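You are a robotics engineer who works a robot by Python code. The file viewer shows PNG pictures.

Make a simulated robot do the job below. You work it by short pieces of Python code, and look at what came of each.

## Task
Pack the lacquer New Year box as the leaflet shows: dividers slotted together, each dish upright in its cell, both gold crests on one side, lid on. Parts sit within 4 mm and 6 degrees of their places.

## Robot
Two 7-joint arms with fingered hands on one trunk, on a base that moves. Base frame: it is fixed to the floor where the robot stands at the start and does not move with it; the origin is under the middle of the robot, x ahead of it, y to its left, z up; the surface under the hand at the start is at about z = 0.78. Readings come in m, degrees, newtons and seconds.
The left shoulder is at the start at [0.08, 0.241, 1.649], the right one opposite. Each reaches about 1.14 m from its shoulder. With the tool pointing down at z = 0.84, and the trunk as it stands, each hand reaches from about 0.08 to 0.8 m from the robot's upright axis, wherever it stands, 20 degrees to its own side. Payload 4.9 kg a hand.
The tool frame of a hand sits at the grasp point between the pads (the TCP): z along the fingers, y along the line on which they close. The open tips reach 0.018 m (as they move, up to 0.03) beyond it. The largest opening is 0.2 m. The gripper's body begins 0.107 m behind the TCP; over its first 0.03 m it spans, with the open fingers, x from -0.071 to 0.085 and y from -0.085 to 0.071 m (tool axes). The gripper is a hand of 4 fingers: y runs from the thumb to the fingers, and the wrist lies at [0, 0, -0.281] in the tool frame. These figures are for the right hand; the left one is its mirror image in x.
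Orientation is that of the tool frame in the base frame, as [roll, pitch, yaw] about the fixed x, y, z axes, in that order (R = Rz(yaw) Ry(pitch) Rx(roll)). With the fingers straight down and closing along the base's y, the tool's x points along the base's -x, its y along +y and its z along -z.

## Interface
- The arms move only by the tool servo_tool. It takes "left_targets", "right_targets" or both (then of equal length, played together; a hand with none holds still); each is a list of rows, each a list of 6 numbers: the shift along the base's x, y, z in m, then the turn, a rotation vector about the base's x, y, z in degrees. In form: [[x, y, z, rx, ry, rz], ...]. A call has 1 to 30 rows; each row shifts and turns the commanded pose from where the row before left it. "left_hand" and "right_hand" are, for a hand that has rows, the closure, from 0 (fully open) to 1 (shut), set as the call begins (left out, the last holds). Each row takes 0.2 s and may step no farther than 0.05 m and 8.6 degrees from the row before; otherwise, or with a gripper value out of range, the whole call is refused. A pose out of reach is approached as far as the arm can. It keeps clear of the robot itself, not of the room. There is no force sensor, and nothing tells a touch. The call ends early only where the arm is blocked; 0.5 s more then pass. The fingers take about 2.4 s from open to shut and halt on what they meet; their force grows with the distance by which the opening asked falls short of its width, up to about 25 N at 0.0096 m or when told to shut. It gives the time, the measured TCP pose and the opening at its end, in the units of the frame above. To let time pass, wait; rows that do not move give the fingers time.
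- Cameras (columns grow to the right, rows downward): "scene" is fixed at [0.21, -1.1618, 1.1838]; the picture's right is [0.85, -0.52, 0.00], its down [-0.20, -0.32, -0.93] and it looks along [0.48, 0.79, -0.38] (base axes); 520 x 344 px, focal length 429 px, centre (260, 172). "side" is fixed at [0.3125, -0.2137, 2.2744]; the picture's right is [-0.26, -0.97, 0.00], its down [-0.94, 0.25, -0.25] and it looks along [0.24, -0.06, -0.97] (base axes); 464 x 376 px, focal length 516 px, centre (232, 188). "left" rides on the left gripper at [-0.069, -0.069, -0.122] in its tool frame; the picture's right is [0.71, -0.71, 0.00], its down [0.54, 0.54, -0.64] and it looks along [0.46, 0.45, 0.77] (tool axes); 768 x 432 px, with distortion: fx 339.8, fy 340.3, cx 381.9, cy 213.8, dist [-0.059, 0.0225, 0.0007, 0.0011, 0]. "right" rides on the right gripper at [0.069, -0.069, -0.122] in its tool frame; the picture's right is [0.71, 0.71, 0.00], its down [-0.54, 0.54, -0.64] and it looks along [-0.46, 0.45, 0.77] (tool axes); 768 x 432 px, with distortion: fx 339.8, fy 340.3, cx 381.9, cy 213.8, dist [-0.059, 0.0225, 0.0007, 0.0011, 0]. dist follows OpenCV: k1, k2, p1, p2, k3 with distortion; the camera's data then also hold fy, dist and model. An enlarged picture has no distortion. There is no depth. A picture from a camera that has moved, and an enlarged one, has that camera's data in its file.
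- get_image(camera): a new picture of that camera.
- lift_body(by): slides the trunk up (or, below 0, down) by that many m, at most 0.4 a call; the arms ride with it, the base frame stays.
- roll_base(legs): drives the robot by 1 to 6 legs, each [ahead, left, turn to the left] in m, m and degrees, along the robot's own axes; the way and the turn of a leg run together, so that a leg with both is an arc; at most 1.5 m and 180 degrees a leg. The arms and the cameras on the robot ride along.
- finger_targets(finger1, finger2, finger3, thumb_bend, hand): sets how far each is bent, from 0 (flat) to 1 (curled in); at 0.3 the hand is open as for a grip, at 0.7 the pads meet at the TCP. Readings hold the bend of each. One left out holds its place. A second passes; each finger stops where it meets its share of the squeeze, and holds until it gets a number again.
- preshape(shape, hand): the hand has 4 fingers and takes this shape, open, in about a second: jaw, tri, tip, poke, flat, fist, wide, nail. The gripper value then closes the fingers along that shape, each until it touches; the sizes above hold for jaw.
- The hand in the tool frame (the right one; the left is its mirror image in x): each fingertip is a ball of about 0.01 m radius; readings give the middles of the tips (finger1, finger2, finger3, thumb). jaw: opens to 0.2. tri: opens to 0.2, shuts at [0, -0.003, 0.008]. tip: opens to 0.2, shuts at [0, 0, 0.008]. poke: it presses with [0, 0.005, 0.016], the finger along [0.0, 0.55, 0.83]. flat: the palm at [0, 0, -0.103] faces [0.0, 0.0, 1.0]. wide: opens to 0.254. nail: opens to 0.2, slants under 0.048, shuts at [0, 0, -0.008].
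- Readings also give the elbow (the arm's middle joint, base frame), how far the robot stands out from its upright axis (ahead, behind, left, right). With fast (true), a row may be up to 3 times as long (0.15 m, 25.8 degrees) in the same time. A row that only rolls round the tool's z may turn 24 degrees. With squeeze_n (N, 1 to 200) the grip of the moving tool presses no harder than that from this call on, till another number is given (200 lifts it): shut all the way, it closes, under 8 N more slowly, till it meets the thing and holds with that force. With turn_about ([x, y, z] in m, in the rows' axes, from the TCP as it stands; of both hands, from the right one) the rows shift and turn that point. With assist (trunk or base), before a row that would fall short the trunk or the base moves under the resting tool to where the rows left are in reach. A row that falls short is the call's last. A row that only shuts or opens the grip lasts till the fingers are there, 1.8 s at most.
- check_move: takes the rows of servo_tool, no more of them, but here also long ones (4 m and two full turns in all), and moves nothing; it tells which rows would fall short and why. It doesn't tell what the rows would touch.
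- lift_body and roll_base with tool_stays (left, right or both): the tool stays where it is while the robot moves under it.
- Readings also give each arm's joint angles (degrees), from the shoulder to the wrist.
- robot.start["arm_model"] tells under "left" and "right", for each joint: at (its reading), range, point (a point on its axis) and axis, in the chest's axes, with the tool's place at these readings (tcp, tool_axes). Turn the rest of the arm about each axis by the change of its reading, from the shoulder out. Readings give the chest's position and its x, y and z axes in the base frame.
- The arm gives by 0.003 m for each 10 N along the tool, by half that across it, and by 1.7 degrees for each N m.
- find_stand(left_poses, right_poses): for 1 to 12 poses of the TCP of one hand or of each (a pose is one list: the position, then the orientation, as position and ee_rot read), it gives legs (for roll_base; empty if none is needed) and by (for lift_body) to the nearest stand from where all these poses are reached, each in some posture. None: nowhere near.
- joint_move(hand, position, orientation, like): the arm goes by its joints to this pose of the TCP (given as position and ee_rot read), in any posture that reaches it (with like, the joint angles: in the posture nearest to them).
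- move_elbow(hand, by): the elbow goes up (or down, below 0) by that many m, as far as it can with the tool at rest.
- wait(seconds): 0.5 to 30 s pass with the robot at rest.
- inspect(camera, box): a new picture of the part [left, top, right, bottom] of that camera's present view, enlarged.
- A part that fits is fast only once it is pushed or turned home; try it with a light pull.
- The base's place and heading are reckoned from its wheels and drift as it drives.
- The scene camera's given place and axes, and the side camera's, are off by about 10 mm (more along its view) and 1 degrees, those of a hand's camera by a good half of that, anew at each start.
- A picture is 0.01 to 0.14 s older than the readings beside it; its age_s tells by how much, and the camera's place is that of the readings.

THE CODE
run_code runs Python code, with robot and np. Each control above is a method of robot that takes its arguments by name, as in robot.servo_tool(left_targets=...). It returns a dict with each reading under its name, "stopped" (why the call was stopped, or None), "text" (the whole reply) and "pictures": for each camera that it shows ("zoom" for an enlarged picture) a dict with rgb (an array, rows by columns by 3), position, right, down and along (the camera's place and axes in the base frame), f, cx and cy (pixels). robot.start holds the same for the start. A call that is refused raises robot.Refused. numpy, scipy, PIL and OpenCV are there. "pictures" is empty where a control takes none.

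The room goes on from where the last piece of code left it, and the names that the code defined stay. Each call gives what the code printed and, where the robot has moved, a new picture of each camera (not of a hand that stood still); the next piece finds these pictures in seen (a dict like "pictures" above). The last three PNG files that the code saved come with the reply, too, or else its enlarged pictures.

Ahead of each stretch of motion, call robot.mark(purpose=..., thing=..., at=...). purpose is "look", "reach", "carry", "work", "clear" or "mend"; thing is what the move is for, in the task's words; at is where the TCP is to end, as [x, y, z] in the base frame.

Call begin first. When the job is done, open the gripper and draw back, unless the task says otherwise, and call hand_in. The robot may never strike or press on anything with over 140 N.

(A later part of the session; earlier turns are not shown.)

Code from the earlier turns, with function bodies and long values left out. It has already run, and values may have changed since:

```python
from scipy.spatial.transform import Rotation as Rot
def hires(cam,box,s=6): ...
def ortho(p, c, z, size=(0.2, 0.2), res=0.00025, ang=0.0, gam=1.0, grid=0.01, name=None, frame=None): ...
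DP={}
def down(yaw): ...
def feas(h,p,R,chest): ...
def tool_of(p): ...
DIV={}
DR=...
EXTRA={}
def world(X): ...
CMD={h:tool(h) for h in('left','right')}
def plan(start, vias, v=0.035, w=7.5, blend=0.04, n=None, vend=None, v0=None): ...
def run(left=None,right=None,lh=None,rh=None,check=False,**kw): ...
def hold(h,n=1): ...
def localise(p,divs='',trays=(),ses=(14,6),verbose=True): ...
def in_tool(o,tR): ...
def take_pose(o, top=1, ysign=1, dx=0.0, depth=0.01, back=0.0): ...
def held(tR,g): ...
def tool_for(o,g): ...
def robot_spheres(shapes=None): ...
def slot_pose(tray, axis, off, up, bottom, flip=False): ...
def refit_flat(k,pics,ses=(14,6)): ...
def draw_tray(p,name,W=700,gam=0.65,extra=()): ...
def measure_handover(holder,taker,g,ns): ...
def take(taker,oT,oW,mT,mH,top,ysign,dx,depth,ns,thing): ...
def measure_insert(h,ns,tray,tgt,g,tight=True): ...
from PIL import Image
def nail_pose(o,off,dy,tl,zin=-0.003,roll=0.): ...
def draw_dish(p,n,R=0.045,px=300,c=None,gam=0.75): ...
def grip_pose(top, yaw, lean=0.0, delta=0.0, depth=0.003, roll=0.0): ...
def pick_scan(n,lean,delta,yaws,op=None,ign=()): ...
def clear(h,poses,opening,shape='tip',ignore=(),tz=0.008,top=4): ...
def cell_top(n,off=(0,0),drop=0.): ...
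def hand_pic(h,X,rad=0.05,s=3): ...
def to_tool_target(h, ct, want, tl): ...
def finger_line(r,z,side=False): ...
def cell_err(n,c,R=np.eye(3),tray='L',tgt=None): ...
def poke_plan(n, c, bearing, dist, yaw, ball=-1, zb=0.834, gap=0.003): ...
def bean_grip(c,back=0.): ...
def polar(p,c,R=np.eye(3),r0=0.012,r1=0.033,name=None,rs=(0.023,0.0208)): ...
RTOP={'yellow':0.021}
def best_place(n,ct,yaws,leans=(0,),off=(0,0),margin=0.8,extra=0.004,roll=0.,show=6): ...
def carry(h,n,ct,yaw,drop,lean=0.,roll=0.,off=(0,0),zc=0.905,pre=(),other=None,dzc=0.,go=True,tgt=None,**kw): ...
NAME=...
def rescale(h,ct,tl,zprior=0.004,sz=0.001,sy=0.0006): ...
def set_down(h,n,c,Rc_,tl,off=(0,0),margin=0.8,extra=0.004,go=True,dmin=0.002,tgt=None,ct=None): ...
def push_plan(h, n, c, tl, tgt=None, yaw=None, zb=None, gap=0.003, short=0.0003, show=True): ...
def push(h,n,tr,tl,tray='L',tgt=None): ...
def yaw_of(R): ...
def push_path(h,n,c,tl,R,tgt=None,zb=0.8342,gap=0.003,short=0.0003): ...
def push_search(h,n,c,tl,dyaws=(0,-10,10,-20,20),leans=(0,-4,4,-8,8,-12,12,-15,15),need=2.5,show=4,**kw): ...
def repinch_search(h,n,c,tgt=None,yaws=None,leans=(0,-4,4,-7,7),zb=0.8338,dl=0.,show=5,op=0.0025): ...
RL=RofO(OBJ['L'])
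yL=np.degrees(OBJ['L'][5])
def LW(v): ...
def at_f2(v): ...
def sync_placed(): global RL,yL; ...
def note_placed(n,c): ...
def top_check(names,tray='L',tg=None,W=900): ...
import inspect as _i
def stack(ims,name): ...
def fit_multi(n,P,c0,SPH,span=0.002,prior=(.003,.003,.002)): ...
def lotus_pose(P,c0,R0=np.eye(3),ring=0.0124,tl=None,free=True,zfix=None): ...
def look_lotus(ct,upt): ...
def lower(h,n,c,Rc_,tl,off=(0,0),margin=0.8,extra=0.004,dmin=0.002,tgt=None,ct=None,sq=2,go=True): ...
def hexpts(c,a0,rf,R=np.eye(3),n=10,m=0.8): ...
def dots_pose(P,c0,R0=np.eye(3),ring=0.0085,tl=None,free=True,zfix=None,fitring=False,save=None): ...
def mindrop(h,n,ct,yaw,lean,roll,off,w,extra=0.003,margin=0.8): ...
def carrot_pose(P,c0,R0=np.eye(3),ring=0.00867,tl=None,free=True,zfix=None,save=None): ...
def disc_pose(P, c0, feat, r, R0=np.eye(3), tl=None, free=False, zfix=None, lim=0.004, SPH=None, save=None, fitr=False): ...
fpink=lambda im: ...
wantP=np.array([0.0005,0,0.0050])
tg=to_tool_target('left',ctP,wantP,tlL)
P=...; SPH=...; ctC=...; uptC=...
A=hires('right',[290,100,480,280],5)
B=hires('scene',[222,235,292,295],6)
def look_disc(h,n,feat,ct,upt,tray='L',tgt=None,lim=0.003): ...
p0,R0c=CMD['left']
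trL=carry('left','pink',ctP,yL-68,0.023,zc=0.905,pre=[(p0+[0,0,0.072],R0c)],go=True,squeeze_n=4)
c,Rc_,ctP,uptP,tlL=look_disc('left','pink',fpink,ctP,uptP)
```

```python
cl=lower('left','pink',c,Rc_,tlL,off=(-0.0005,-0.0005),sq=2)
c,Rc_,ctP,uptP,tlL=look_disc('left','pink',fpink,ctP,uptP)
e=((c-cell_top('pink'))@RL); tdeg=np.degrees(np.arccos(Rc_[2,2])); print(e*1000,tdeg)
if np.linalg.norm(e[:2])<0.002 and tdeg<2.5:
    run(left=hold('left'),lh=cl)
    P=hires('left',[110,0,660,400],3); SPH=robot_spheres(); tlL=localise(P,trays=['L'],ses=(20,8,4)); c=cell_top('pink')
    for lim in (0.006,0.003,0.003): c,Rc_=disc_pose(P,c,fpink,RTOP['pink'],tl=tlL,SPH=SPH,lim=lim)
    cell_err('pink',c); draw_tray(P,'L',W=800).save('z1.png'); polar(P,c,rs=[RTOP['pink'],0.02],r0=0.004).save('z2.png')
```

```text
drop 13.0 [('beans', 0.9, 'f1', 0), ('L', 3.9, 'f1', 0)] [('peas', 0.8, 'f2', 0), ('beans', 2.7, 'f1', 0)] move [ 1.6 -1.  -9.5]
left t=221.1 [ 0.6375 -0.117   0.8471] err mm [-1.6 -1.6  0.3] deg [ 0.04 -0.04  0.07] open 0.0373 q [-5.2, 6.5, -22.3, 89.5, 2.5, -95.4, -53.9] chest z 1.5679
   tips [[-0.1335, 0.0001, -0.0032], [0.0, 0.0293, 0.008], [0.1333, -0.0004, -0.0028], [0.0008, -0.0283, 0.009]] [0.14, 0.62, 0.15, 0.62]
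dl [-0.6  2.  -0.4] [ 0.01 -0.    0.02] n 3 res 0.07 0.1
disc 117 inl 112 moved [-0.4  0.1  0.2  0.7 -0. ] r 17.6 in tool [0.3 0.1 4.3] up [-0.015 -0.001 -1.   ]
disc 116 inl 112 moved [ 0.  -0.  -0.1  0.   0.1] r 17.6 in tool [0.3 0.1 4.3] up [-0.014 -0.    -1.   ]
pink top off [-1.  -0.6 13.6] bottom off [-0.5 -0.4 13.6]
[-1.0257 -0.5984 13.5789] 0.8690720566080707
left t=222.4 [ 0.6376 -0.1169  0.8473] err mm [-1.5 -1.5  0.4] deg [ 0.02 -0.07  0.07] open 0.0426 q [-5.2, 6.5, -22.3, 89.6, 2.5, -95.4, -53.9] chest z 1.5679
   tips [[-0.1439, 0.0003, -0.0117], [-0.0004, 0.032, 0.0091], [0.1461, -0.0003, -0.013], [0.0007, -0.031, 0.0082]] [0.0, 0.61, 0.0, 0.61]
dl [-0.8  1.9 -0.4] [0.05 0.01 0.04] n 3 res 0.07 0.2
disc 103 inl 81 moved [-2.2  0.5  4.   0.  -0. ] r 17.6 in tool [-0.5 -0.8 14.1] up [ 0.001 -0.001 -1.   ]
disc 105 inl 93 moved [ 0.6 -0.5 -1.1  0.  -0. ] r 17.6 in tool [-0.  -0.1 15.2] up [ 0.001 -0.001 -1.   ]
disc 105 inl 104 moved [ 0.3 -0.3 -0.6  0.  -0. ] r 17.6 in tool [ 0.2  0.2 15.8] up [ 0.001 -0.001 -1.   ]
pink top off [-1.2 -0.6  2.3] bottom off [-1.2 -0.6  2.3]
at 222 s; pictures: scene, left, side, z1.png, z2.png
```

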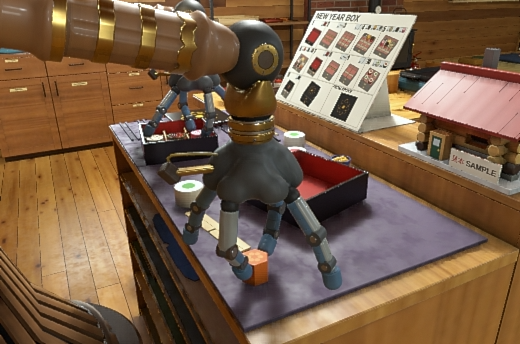

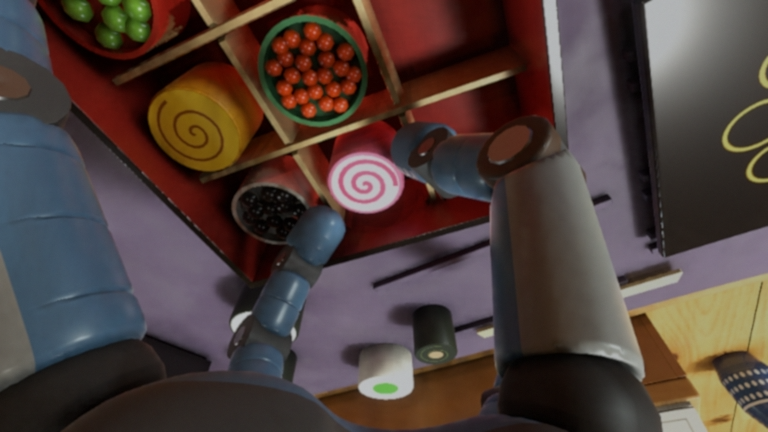

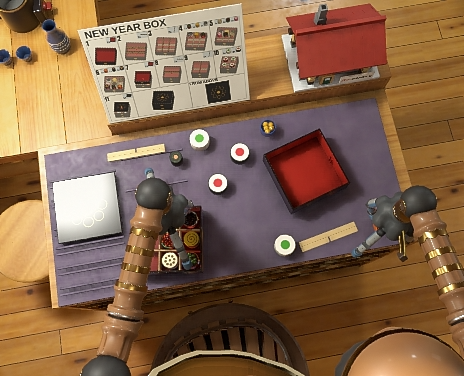

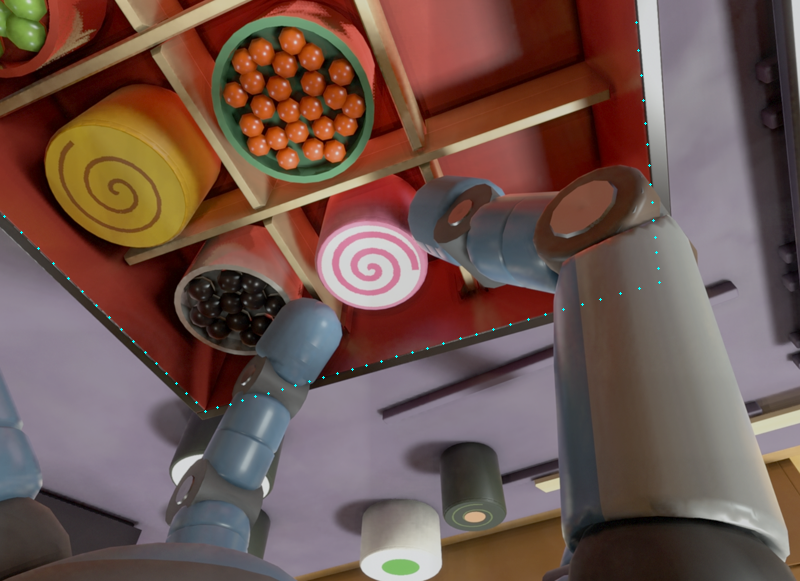

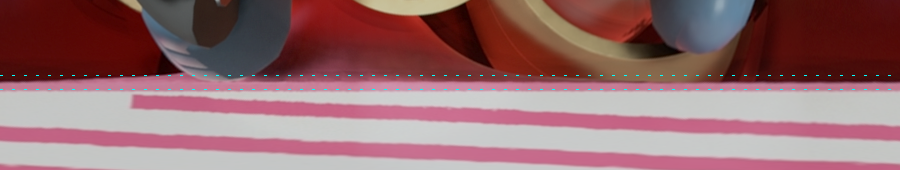

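```python
note_placed('pink',c)
DR['kelp']=0.019
print(pick_scan('kelp',0,0,range(-60,41,10)))
o=best_place('kelp',np.array([0,0,0.004]),[yL+a for a in range(-40,41,5)],leans=(0,),show=10)
```

```text
[(-60, -2.7, 'ledge'), (-50, 7.0, 'R1'), (-40, 7.0, 'R1'), (-30, 12.5, 'R1'), (-20, 21.5, 'R2'), (-10, 15.5, 'R2'), (0, 21.7, 'R2'), (10, 20.2, 'div_e'), (20, 15.9, 'div_e'), (30, 12.3, 'div_e'), (40, 10.0, 'div_e')]
(6, np.float64(-33.6), 0, [('in3', 1.1, 'f3', 0), ('in4', 1.1, 'f1', 0)], [('peas', -2.5, 'f2', 0)])
(6, np.float64(6.4), 0, [('in3', 1.1, 'f3', 0), ('in4', 1.1, 'f1', 0)], [('beans', -2.5, 'f2', 0)])
(8, np.float64(-28.6), 0, [('L', 1.3, 'f2', 0), ('in3', 3.1, 'f3', 0)], [('peas', 0.9, 'f2', 0)])
(8, np.float64(1.4), 0, [('L', 1.3, 'f2', 0), ('in3', 3.1, 'f3', 0)], [('beans', 0.7, 'f2', 0)])
(9, np.float64(-38.6), 0, [('L', 0.9, 'f3', 0), ('in3', 4.1, 'f3', 0)], [('peas', 0.5, 'f2', 0)])
(9, np.float64(11.4), 0, [('L', 0.9, 'f1', 0), ('in3', 4.1, 'f3', 0)], [('beans', 0.5, 'f2', 0)])
(10, np.float64(-23.6), 0, [('L', 1.1, 'f2', 0), ('in3', 5.1, 'f3', 0)], [('yellow', 1.5, 'f2', 0)])
(10, np.float64(-3.6), 0, [('L', 1.1, 'f2', 0), ('in3', 5.1, 'f3', 0)], [('yellow', 1.5, 'f2', 0)])
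(11, np.float64(-18.6), 0, [('L', 1.2, 'f2', 0), ('in3', 6.1, 'f3', 0)], [('yellow', 2.5, 'f2', 0)])
(11, np.float64(-8.6), 0, [('L', 1.2, 'f2', 0), ('in3', 6.1, 'f3', 0)], [('yellow', 2.5, 'f2', 0)])
at 222 s; pictures: none, as the robot has not moved
```

```python
p0,R0c=CMD['left']; GK=grip_pose(DP['kelp'],-20,0,0,depth=0.0035); HK=(GK[0]+[0,0,0.04],GK[1])
trL=plan(CMD['left'],[(p0+[0,0,0.048],R0c),(HK[0]+[-0.02,0.005,0.02],HK[1]),HK],v=0.04,blend=0.025)
print(len(trL),clear('left',trL,0.048,'tip',ignore=('pink',)))
robot.mark(purpose='reach',thing=NAME['kelp'],at=GK[0].tolist())
run(left=trL,lh=1-0.048/0.2)
SPH=robot_spheres(); P=hand_pic('left',DP['kelp'],0.06,4); tlL=tool_of(P)
draw_dish(P,'kelp',c=DP['kelp'],px=600,R=0.045).save('z1.png'); polar(P,DP['kelp'],rs=[DR['kelp']],r0=0.002).save('z2.png')
top_check(['peas','yellow','beans','lotus','roe'])
```

```text
13 [('L', 4.9, 'f1', 0), ('beans', 11.1, 'f1', 0), ('in1', 16.1, 'f3', 0), ('in2', 16.1, 'f1', 0)]
left t=225.4 [ 0.8155 -0.1772  0.8724] err mm [-0.7 -1.1 -0.1] deg [-0.15  0.05 -0.11] open 0.0483 q [-17.0, 33.5, -12.4, 54.0, 7.0, -86.7, 7.0] chest z 1.5682
   tips [[-0.1456, 0.0004, -0.0128], [0.0001, 0.0329, 0.0086], [0.1461, -0.0003, -0.013], [0.0, -0.0343, 0.009]] [0.0, 0.6, 0.0, 0.6]
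tray L [ 0.581  -0.1009  0.8458] moved mm [-0.04 -0.01  0.02] deg -0.01 [('si+x', 0.6), ('si-y', 1.2), ('si-x', 0.6), ('si+y', 0.8), ('sc+x', 0.3), ('sc-y', 1.2), ('sc-x', 0.3), ('sc+y', 0.3)]
peas top off [ 0.4 -0.6 -0. ] bottom off [ 0.4 -0.6 -0. ]
yellow top off [ 1.4 -2.8  0. ] bottom off [ 1.4 -2.8  0. ]
beans top off [ 0.   0.9 -0. ] bottom off [ 0.   0.9 -0. ]
lotus top off [ 1.4 -0.9  0. ] bottom off [ 1.4 -0.9  0. ]
roe top off [ 0.   1.5 -0. ] bottom off [ 0.   1.5 -0. ]
at 225 s; pictures: scene, left, side, z1.png, z2.png, z3.png
```

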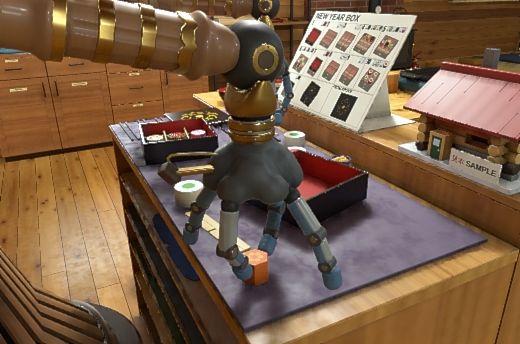

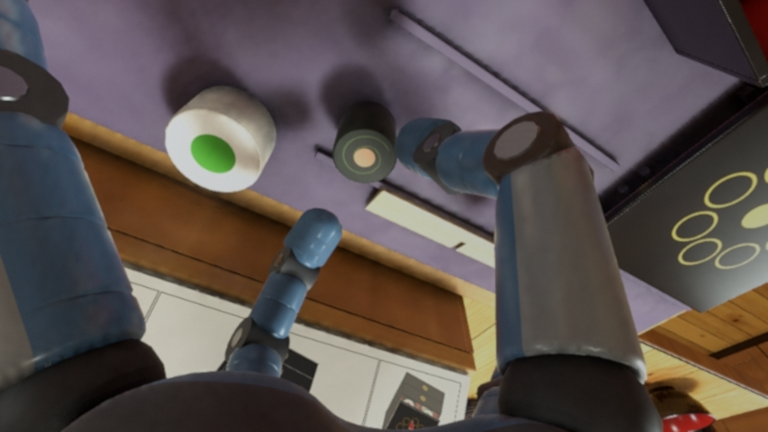

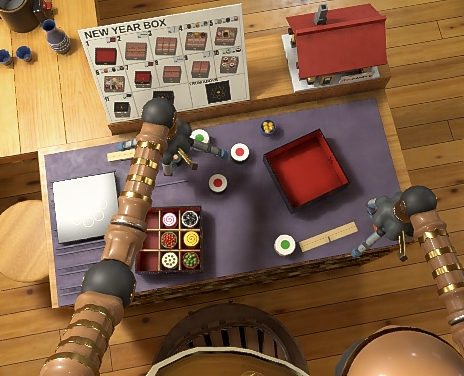

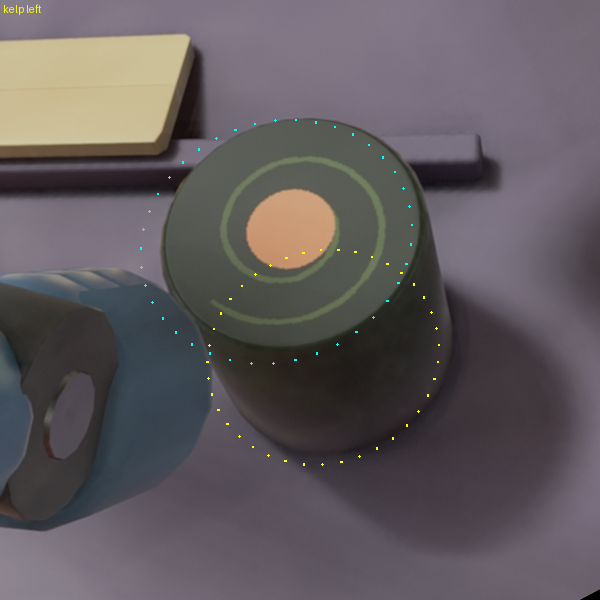

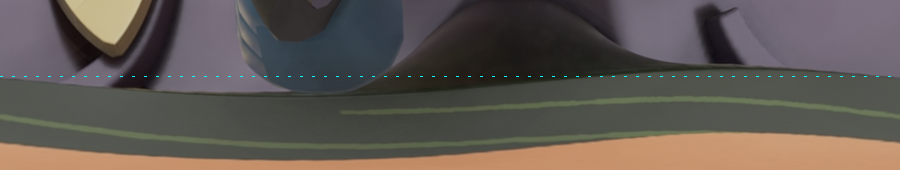

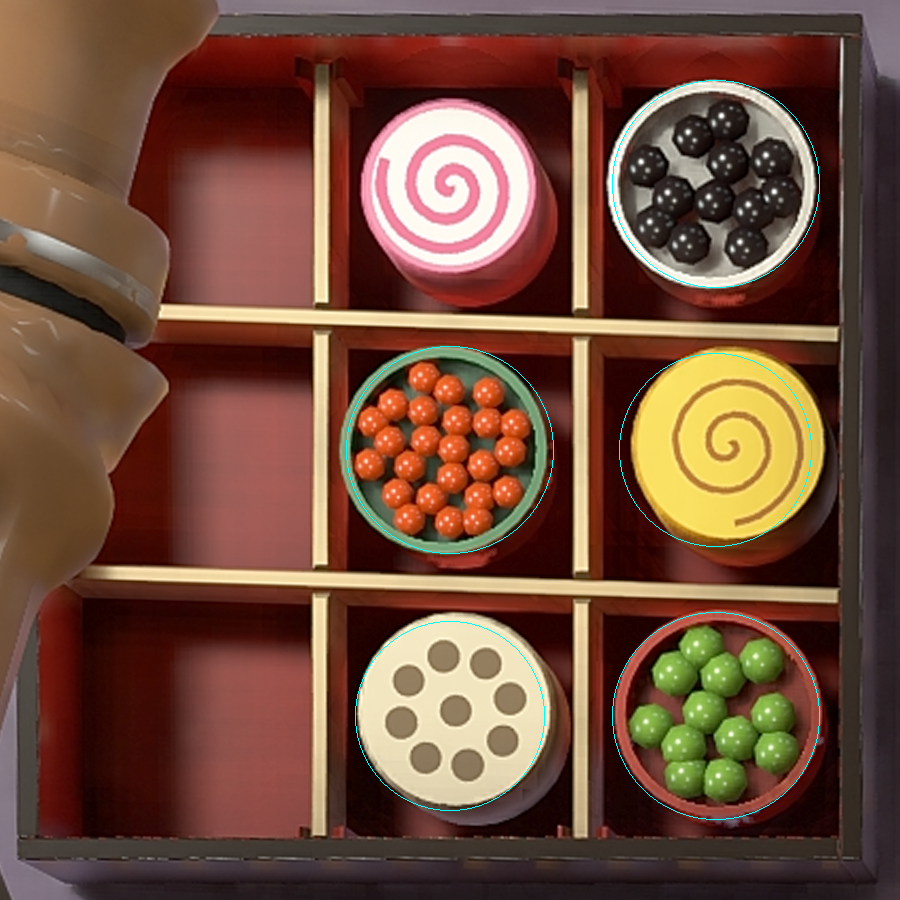

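```python
DR['kelp']=0.018
fkelp=lambda im:im[...,0]-0.3*im[...,2]
c=DP['kelp']+[0.0005,-0.002,0.0003]
for lim in (0.004,0.002,0.002): c,_R=disc_pose(P,c,fkelp,0.0062,tl=tlL,zfix=0.8283,fitr=True,SPH=SPH,lim=lim)
polar(P,c,rs=[0.0062,0.0175,0.018],r0=0.002,r1=0.022).save('z2.png'); print(c)
```

```text
disc 120 inl 120 moved [ 0.5 -0.4  0.   0.   0. ] r 6.18 in tool [-0.5  2.  44.1] up [-0.003  0.    -1.   ]
disc 120 inl 120 moved [-0. -0.  0.  0.  0.] r 6.17 in tool [-0.5  2.  44.1] up [-0.003  0.    -1.   ]
disc 120 inl 120 moved [-0. -0.  0.  0.  0.] r 6.17 in tool [-0.5  2.  44.1] up [-0.003  0.    -1.   ]
[ 0.8172 -0.1784  0.8283]
at 225 s; pictures: z2.png
```

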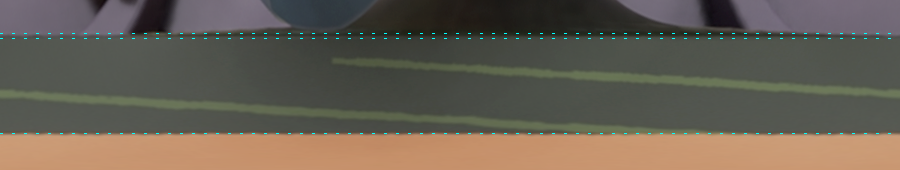

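```python
RTOP['kelp']=0.00617; DP['kelp']=np.r_[c[:2],0.828]
ctK=(c-tlL[0])@tlL[1]; wantK=np.array([0.0005,0,0.0050])
tg=to_tool_target('left',ctK,wantK,tlL); trL=plan(CMD['left'],[tg],v=0.014,vend=0.002); print(clear('left',trL,0.048,'tip',ignore=('kelp',)))
run(left=trL)
SPH=robot_spheres(); P=hand_pic('left',DP['kelp'],0.06,4); tlL=tool_of(P); c=tlL[0]+tlL[1]@wantK
for _ in range(3): c,_R=disc_pose(P,c,fkelp,0.00617,tl=tlL,SPH=SPH,lim=0.0025)
ctK=(c-tlL[0])@tlL[1]; ims=[polar(P,c,rs=[0.0062,0.0177],r0=0.002,r1=0.022)]
if np.abs(ctK-wantK).max()<0.0013:
    run(left=hold('left'),lh=1-(0.036-0.014)/0.2,squeeze_n=8)
    SPH=robot_spheres(); P=hand_pic('left',DP['kelp'],0.06,4); tlL=tool_of(P); c=tlL[0]+tlL[1]@ctK
    for _ in range(3): c,Rc_=disc_pose(P,c,fkelp,0.00617,tl=tlL,SPH=SPH,lim=0.0025,free=True)
    ctK=(c-tlL[0])@tlL[1]; uptK=Rc_[:,2]@tlL[1]; ims.append(polar(P,c,Rc_,rs=[0.0062,0.0177],r0=0.002,r1=0.022))
stack(ims,'z1.png')
```

```text
[('R2', 20.1, 'f2', 3), ('mat', 26.6, 'f1', 3), ('G2', 27.8, 'f1', 3), ('div_e', 29.2, 'f0', 3)]
left t=226.7 [ 0.818  -0.1775  0.8336] err mm [0.2 0.3 0.2] deg [-0.07  0.04 -0.21] open 0.0483 q [-18.1, 35.7, -12.3, 44.6, 7.4, -79.4, 6.7] chest z 1.5682
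   tips [[-0.1456, 0.0004, -0.0128], [0.0001, 0.0329, 0.0086], [0.1461, -0.0003, -0.013], [0.0, -0.0343, 0.009]] [0.0, 0.6, 0.0, 0.6]
disc 120 inl 120 moved [-0.5  0.3  0.4  0.   0. ] r 6.17 in tool [ 0.6 -0.6  4.6] up [-0.001 -0.    -1.   ]
disc 120 inl 120 moved [-0.  0. -0.  0.  0.] r 6.17 in tool [ 0.6 -0.6  4.6] up [-0.001 -0.    -1.   ]
disc 120 inl 120 moved [-0. -0.  0.  0.  0.] r 6.17 in tool [ 0.6 -0.6  4.5] up [-0.001 -0.    -1.   ]
left t=227.8 [ 0.8181 -0.1775  0.8334] err mm [0.3 0.4 0. ] deg [-0.09  0.01 -0.2 ] open 0.0369 q [-18.1, 35.6, -12.3, 44.6, 7.4, -79.4, 6.7] chest z 1.5682
   tips [[-0.1337, 0.0, -0.0039], [0.0, 0.0259, 0.0072], [0.1344, -0.0006, -0.0031], [-0.0004, -0.0259, 0.0065]] [0.14, 0.64, 0.13, 0.62]
disc 120 inl 120 moved [ 0.  -0.1  1.9 -0.1 -0.5] r 6.17 in tool [ 0.5 -0.6  2.7] up [-0.003 -0.009 -1.   ]
disc 120 inl 120 moved [ 0.1  0.  -0.1  0.  -0.4] r 6.17 in tool [ 0.6 -0.5  2.8] up [-0.004 -0.005 -1.   ]
disc 120 inl 120 moved [ 0.   0.  -0.   0.  -0.5] r 6.17 in tool [ 0.6 -0.5  2.8] up [-0.005 -0.007 -1.   ]
at 228 s; pictures: scene, left, side, z1.png
```

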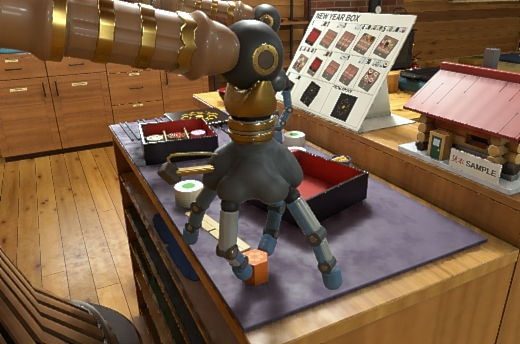

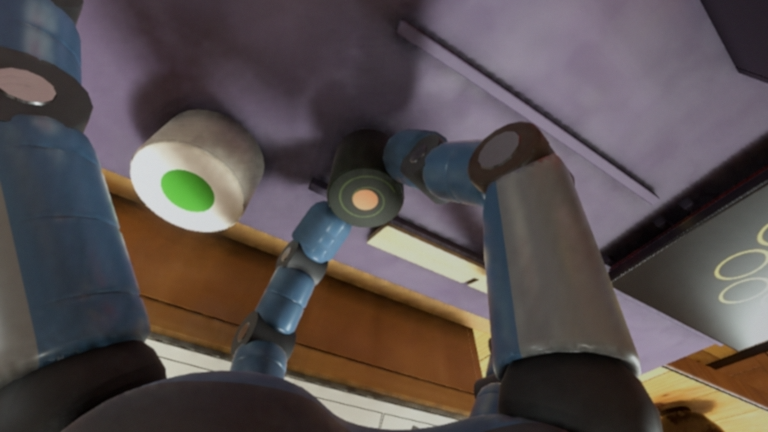

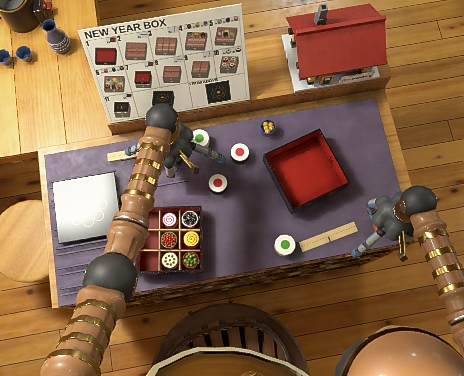

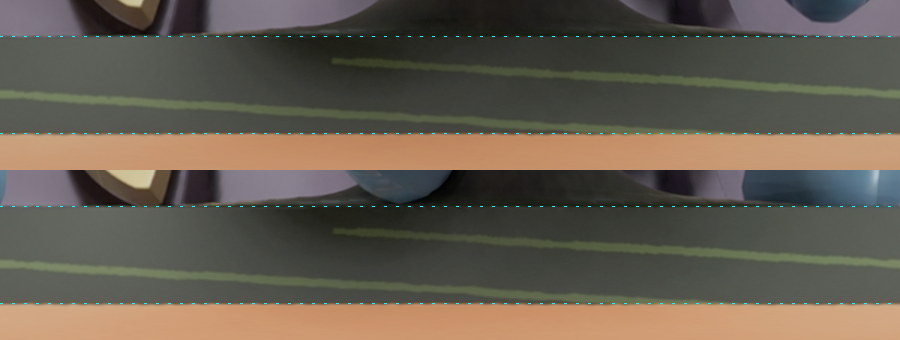

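```python
p0,R0c=CMD['left']
trL=carry('left','kelp',ctK,yL-17,0.020,zc=0.908,pre=[(p0+[0,0,0.074],R0c)],go=True,squeeze_n=4)
c,Rc_,ctK,uptK,tlL=look_disc('left','kelp',fkelp,ctK,uptK,lim=0.0025)
lower('left','kelp',c,Rc_,tlL,go=False)
```

```text
13 [('L', 10.2, 'f3', 12), ('peas', 10.4, 'f2', 12), ('in4', 14.2, 'f1', 12), ('in3', 14.3, 'f3', 12)] [(9.8, 'in3', 11), (9.8, 'in4', 12), (10.1, 'in1', 11)]
hands 402.7
left t=230.7 [ 0.5952 -0.0434  0.8561] err mm [0.1 0.9 0.5] deg [-0.2   0.17  0.  ] open 0.0351 q [-6.7, -2.5, -11.7, 100.4, -0.2, -97.9, -12.3] chest z 1.5686
   tips [[-0.1258, -0.0002, 0.0003], [0.0002, 0.0274, 0.008], [0.1259, 0.0004, 0.0015], [0.0001, -0.0269, 0.0082]] [0.19, 0.63, 0.19, 0.63]
dl [-1.4  0.  -0.8] [ 0.02  0.02 -0.02] n 3 res 0.14 0.3
disc 120 inl 120 moved [-0.5 -0.2 -0.   0.2  0.1] r 6.17 in tool [ 0.1 -0.8  2.8] up [-0.006 -0.004 -1.   ]
disc 120 inl 120 moved [ 0.   0.  -0.   0.1 -0.1] r 6.17 in tool [ 0.1 -0.8  2.9] up [-0.008 -0.005 -1.   ]
kelp top off [-1.9  0.2 19.7] bottom off [-1.7  0.3 19.7]
drop 10.0 [('L', 3.1, 'f2', 0), ('in4', 3.9, 'f1', 0)] [('peas', 1.1, 'f2', 0), ('in4', 4.0, 'f1', 0)] move [ 1.7 -0.7 -9.7]
at 231 s; pictures: scene, left, side, z1.png, z2.png
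```

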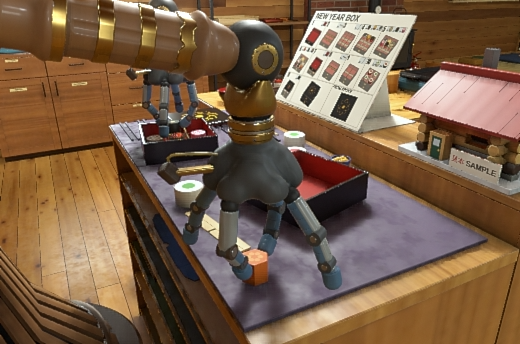

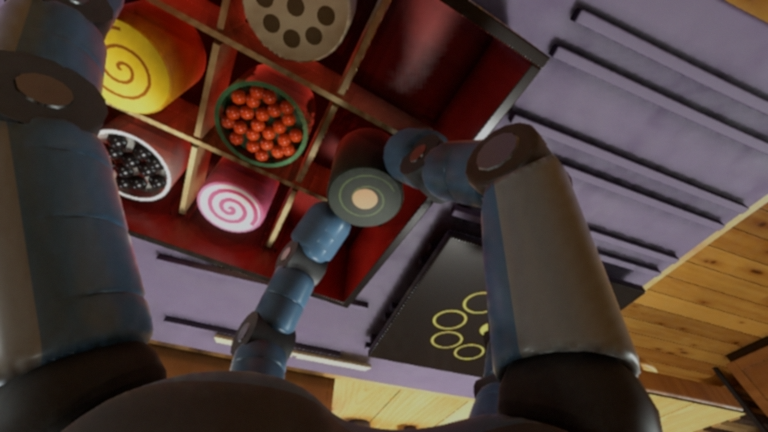

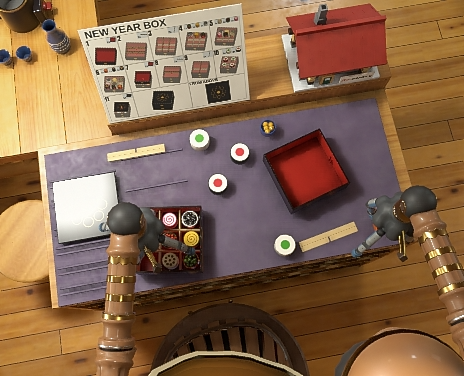

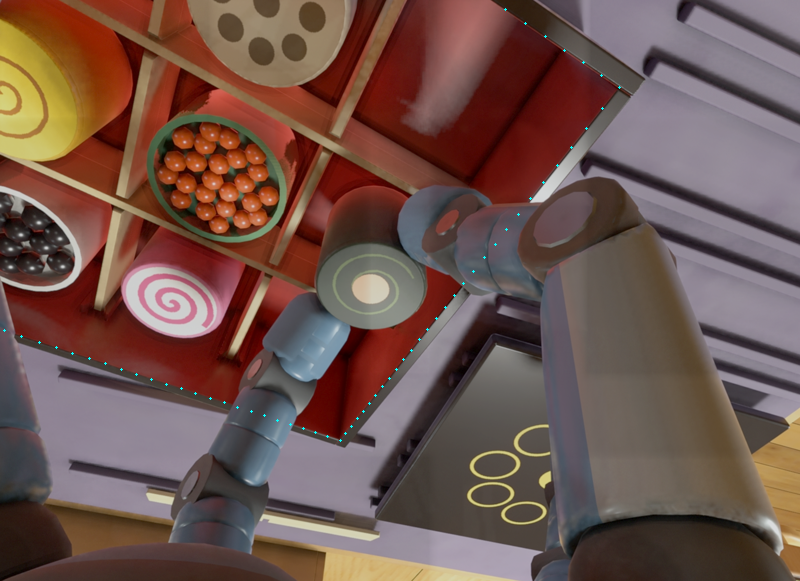

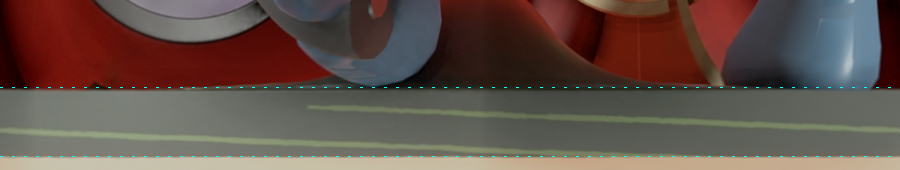

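```python
cl=lower('left','kelp',c,Rc_,tlL,off=(0,-0.0004),sq=2)
c,Rc_,ctK,uptK,tlL=look_disc('left','kelp',fkelp,ctK,uptK,lim=0.0025)
e=((c-cell_top('kelp'))@RL); tdeg=np.degrees(np.arccos(Rc_[2,2])); print(e*1000,tdeg)
if np.linalg.norm(e[:2])<0.002 and tdeg<2.5:
    run(left=hold('left'),lh=cl)
    P=hires('left',[110,0,660,400],3); SPH=robot_spheres(); tlL=localise(P,trays=['L'],ses=(20,8,4)); c=cell_top('kelp')
    for lim in (0.005,0.0025,0.0025): c,Rc_=disc_pose(P,c,fkelp,RTOP['kelp'],tl=tlL,SPH=SPH,lim=lim)
    cell_err('kelp',c); draw_tray(P,'L',W=800).save('z1.png'); polar(P,c,rs=[RTOP['kelp'],0.0177],r0=0.002,r1=0.022).save('z2.png')
```

```text
drop 10.0 [('L', 2.8, 'f2', 0), ('in4', 3.9, 'f1', 0)] [('peas', 1.1, 'f2', 0), ('in4', 4.0, 'f1', 0)] move [ 1.6 -1.1 -9.7]
left t=231.6 [ 0.5948 -0.0441  0.845 ] err mm [-1.8  1.2 -1. ] deg [-0.14  0.15 -0.06] open 0.0354 q [-6.7, -2.4, -11.8, 98.9, -0.2, -96.5, -12.2] chest z 1.5686
   tips [[-0.1332, 0.0002, -0.0035], [0.0002, 0.0285, 0.0084], [0.1329, -0.0002, -0.0025], [0.0001, -0.0269, 0.0082]] [0.14, 0.63, 0.14, 0.63]
dl [ 0.4 -0.4  0.4] [-0.05 -0.07  0.02] n 3 res 0.12 0.2
disc 120 inl 120 moved [ 0.1 -0.2  0.1  0.6  1.1] r 6.17 in tool [-0.  -0.5  2.8] up [-0.007  0.017 -1.   ]
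disc 120 inl 120 moved [-0.  -0.   0.   0.1 -0. ] r 6.17 in tool [-0.  -0.5  2.8] up [-0.009  0.018 -1.   ]
kelp top off [ 0.1 -0.8  9.9] bottom off [-0.5 -0.4  9.9]
[ 0.1438 -0.8282  9.9227] 1.034589813655823
left t=232.7 [ 0.5948 -0.0442  0.8452] err mm [-1.9  1.1 -0.7] deg [-0.13  0.12 -0.07] open 0.0393 q [-6.7, -2.4, -11.8, 98.9, -0.2, -96.5, -12.2] chest z 1.5686
   tips [[-0.143, -0.0001, -0.0109], [-0.0008, 0.0301, 0.0084], [0.141, 0.0001, -0.0087], [0.0, -0.0294, 0.0078]] [0.0, 0.62, 0.0, 0.62]
dl [-0.1 -0.4  0.3] [-0.04 -0.05  0.02] n 3 res 0.1 0.2
disc 120 inl 115 moved [-0.7 -0.9  1.7  0.   0. ] r 6.17 in tool [-0.  -0.6 11.1] up [-0.003  0.    -1.   ]
disc 120 inl 120 moved [ 0.1  0.  -0.2  0.   0. ] r 6.17 in tool [ 0.1 -0.5 11.3] up [-0.003  0.    -1.   ]
disc 120 inl 120 moved [ 0.  0. -0.  0.  0.] r 6.17 in tool [ 0.1 -0.5 11.3] up [-0.003  0.    -1.   ]
kelp top off [-0.3 -1.   1.5] bottom off [-0.3 -1.   1.5]
at 233 s; pictures: scene, left, side, z1.png, z2.png
```

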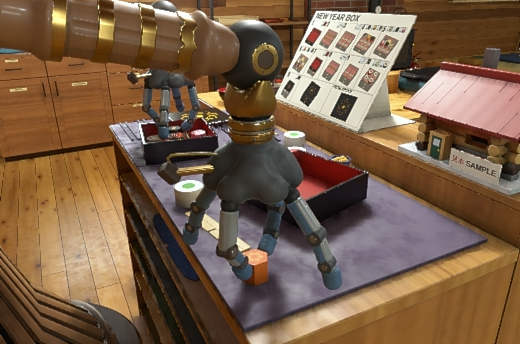

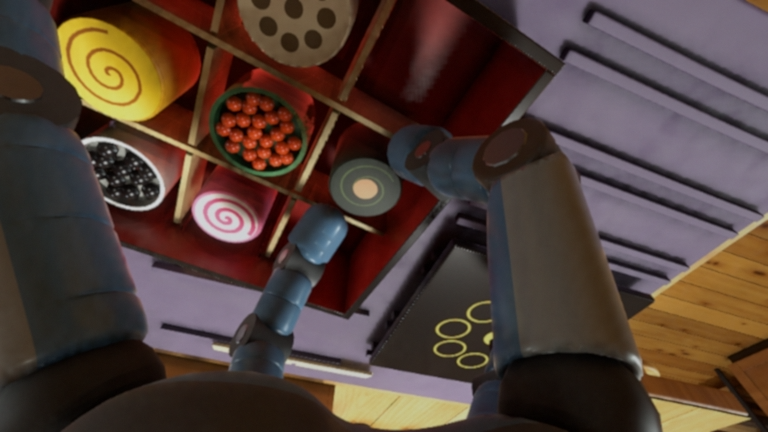

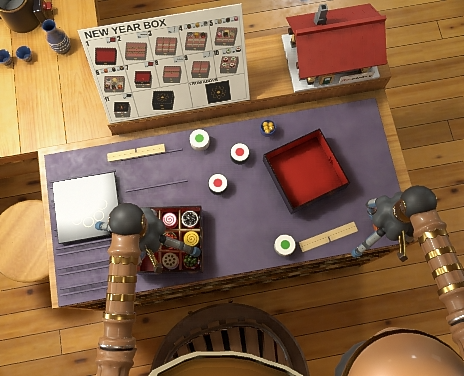

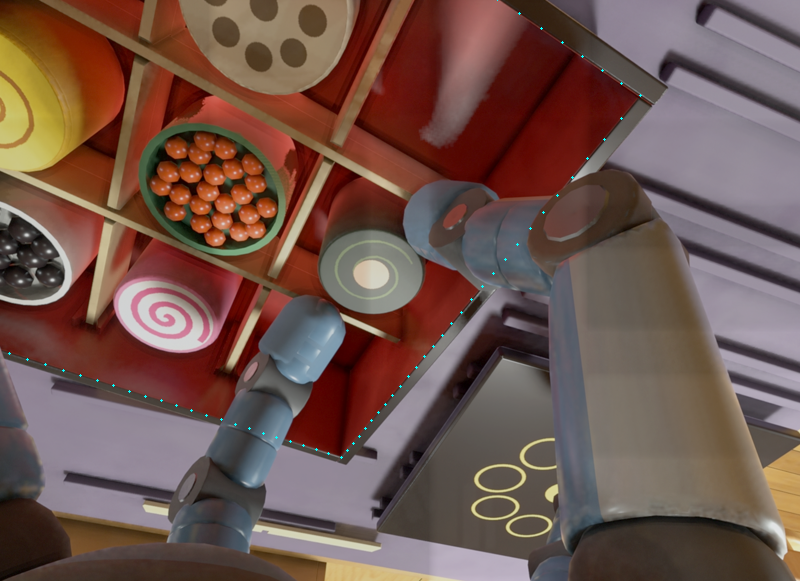

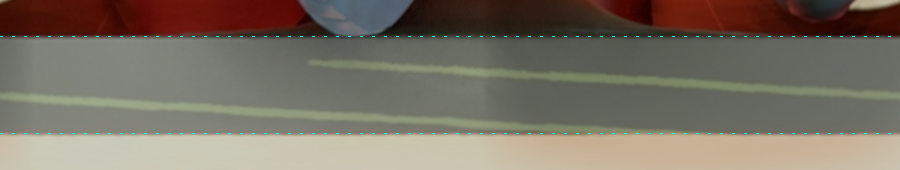

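```python
note_placed('kelp',c)
print(EXTRA.keys()); 
for k,v in EXTRA.items(): print(k,v)
print(DIV)
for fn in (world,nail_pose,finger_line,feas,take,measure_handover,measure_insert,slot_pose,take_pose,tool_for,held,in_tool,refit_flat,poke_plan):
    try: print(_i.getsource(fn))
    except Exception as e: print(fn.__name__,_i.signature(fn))
S=hires('side',[30,110,230,230],5)
ortho(S,(0.84,0.0),0.790,size=(0.5,0.3),res=0.0005,gam=0.8,name='z1.png')
```

```text
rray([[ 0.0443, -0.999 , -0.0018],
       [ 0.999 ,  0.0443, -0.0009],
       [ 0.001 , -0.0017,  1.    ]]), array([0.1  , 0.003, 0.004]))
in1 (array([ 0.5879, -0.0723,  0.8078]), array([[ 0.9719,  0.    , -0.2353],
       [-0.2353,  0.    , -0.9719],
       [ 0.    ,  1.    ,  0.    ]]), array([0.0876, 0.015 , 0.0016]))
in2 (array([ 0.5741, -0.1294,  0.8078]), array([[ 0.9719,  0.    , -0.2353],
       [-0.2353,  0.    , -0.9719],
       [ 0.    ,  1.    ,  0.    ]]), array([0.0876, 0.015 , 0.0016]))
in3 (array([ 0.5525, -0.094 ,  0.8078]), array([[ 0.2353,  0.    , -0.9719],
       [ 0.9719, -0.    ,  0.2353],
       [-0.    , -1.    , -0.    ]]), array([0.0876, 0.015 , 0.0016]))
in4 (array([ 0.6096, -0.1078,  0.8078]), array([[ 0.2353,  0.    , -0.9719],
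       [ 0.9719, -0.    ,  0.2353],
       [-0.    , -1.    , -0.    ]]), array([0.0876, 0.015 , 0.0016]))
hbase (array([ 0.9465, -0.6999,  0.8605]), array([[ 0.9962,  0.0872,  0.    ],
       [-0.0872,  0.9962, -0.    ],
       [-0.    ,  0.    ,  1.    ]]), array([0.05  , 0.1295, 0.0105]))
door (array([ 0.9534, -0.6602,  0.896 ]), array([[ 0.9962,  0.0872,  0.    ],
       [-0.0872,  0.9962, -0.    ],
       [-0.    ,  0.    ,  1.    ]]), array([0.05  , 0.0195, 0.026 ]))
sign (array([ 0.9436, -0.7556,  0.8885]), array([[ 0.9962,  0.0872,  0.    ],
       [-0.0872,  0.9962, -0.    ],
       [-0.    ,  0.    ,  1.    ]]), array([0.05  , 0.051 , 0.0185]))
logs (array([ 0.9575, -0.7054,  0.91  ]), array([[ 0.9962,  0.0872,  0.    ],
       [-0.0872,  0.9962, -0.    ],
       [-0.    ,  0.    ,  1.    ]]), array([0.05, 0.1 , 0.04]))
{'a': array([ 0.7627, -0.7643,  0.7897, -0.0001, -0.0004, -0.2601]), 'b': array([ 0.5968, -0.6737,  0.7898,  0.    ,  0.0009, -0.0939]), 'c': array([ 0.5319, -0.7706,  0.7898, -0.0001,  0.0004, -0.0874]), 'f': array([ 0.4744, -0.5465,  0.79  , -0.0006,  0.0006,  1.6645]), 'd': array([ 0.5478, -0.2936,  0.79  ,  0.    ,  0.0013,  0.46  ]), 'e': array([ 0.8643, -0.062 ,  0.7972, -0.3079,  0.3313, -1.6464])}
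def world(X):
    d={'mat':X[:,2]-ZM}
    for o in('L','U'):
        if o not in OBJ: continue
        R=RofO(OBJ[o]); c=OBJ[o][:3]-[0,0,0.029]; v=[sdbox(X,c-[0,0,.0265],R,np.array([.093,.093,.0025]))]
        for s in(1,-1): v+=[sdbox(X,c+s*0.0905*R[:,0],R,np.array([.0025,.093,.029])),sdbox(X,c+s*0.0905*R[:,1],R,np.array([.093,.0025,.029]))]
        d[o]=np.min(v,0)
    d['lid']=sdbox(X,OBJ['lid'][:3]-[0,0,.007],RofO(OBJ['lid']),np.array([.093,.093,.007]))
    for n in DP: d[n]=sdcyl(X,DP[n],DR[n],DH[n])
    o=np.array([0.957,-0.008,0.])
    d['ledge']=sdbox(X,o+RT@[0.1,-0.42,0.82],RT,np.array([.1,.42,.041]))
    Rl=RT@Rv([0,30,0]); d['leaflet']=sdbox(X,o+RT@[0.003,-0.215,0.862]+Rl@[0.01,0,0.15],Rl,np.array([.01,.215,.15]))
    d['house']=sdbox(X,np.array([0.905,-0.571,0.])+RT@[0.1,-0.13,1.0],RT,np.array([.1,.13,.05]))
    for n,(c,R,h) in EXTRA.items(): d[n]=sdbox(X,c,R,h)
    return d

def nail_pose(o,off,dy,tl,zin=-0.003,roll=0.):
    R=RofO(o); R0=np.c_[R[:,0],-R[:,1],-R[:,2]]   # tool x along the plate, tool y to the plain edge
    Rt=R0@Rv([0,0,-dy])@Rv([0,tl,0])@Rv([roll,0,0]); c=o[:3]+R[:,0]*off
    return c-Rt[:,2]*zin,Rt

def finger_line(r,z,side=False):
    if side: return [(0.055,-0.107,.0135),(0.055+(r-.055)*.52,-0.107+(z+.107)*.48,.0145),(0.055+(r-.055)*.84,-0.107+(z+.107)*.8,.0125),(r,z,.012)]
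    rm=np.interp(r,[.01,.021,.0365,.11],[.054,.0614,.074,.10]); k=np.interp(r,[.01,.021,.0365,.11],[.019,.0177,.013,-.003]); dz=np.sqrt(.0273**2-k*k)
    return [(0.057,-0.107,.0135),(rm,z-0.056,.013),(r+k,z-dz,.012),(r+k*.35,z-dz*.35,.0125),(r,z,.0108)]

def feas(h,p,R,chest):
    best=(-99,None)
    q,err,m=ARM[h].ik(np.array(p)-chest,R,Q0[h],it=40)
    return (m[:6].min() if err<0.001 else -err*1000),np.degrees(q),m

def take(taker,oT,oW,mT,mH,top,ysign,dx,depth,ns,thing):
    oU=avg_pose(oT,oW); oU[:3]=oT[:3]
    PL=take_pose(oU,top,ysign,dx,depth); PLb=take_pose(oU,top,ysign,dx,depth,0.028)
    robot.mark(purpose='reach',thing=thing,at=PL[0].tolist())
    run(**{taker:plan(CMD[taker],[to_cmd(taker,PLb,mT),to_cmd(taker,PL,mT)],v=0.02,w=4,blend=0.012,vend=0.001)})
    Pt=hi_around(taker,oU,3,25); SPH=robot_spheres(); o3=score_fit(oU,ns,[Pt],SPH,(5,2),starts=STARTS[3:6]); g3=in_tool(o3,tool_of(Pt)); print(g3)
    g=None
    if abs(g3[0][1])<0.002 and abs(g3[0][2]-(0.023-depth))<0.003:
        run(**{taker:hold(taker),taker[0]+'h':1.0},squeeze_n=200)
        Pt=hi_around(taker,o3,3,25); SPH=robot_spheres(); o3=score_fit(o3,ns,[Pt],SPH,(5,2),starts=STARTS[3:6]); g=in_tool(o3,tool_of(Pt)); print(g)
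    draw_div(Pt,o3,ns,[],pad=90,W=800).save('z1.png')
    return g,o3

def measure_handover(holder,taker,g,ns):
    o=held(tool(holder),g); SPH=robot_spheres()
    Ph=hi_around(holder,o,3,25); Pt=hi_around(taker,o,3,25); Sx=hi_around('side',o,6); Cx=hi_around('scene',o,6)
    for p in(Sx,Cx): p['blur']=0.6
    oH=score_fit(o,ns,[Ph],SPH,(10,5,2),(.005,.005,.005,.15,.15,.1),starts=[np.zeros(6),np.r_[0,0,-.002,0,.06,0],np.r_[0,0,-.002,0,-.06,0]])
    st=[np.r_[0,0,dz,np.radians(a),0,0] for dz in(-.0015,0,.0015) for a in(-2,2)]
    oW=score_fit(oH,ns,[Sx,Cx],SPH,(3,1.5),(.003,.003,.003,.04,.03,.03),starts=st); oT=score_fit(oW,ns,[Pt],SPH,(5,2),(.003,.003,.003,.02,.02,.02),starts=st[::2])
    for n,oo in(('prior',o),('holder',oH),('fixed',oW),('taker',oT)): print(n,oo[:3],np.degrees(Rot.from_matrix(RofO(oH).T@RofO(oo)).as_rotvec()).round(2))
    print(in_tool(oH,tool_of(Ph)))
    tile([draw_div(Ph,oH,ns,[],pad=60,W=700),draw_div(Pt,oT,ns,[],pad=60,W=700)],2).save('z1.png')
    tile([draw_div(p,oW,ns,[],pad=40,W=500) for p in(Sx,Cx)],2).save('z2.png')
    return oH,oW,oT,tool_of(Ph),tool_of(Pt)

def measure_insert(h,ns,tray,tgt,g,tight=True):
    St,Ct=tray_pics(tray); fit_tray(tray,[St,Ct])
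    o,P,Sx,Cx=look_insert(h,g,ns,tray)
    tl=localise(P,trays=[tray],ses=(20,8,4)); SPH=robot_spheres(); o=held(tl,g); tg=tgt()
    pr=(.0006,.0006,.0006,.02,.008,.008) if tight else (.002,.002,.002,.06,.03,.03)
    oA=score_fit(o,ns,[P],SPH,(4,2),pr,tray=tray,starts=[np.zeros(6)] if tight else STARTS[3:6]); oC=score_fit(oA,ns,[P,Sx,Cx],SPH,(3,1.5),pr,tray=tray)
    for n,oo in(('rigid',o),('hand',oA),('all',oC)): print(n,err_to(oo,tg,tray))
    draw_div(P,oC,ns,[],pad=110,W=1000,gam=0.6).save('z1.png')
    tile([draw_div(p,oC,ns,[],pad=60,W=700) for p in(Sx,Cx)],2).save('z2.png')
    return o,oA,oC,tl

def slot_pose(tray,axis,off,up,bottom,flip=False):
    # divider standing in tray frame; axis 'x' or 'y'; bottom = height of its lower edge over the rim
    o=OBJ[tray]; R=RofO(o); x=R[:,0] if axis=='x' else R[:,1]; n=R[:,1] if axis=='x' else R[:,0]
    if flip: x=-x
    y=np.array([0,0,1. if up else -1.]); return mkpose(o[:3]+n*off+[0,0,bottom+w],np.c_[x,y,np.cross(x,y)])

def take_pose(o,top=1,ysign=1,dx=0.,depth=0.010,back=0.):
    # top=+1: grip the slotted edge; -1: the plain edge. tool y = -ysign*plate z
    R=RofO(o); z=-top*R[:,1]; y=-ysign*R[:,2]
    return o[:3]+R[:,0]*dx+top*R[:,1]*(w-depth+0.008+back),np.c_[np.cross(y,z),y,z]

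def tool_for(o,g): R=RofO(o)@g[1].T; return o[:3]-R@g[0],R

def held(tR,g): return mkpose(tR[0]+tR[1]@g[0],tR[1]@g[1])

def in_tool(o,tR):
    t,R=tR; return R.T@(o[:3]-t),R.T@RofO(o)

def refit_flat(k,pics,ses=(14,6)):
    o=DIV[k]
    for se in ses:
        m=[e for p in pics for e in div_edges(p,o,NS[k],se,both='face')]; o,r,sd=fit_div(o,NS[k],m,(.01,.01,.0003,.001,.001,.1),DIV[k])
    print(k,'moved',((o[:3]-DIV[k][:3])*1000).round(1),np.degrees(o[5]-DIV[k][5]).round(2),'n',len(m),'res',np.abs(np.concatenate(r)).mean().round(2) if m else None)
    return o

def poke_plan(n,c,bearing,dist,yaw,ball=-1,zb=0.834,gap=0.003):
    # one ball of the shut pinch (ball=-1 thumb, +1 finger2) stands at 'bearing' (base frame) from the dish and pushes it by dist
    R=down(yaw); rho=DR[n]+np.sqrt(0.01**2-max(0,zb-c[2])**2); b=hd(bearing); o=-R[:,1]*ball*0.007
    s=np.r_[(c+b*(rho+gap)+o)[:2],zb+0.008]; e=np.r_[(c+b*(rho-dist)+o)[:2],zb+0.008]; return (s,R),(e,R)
at 233 s; pictures: z1.png
```

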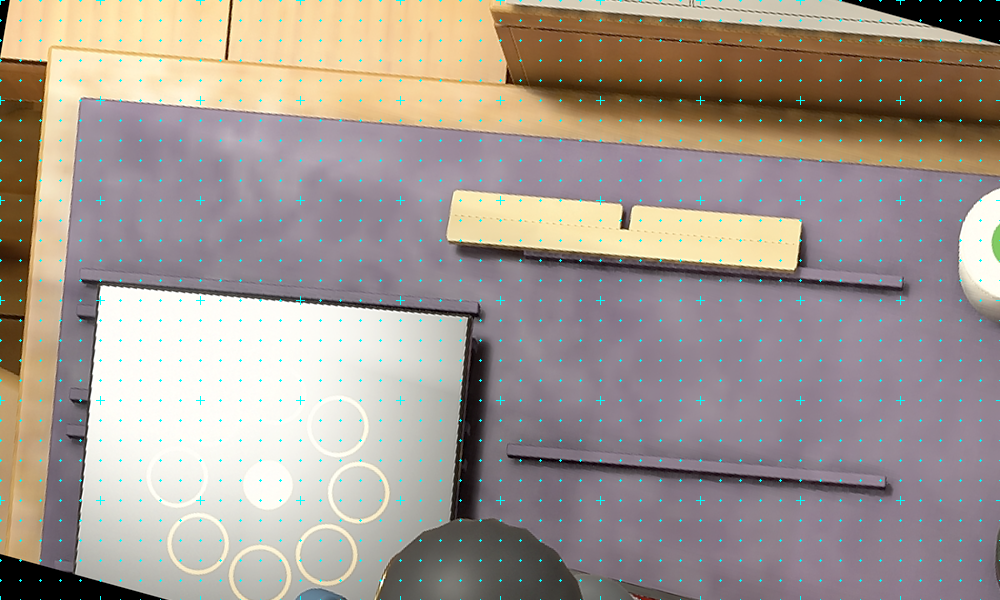

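```python
p0,R0c=CMD['left']; PARK=(np.array([0.60,0.27,0.96]),down(-85))
trL=plan(CMD['left'],[(p0+[0,0,0.055],R0c),PARK],v=0.045,blend=0.03)
print(len(trL),clear('left',trL,0.04,'tip',ignore=('kelp',)))
DR['carrot']=0.021
print(ctC,uptC)
p0,R0c=CMD['right']; preR=[(p0+[0,0,0.08],R0c)]
trR=carry('right','carrot',ctC,yL+59,0.036,zc=0.915,pre=preR,other=trL,go=False)
r=run(left=trL,right=trR,check=True)
```

```text
12 [('L', 10.3, 'f3', 0), ('in3', 15.2, 'f3', 0), ('in4', 15.2, 'f1', 0), ('in1', 20.8, 'f1', 0)]
[0.0006 0.0001 0.0042] [-0.0063 -0.0116 -0.9999]
23 [('L', 5.3, 'f1', 22), ('pink', 23.7, 'f2', 22), ('lotus', 25.7, 'f3', 22), ('in1', 27.5, 'f3', 22)] [(8.2, 'L', 21), (9.4, 'in1', 22), (9.4, 'in3', 22)]
hands 160.0
every row is in reach
left fingertips at the last pose, as now bent (base frame): [[0.457, 0.259, 0.97], [0.602, 0.241, 0.95], [0.74, 0.283, 0.967], [0.597, 0.3, 0.951]]
right fingertips at the last pose, as now bent (base frame): [[0.457, 0.05, 0.865], [0.561, -0.01, 0.864], [0.623, -0.114, 0.865], [0.519, -0.052, 0.863]]
at 233 s; pictures: scene, side
```

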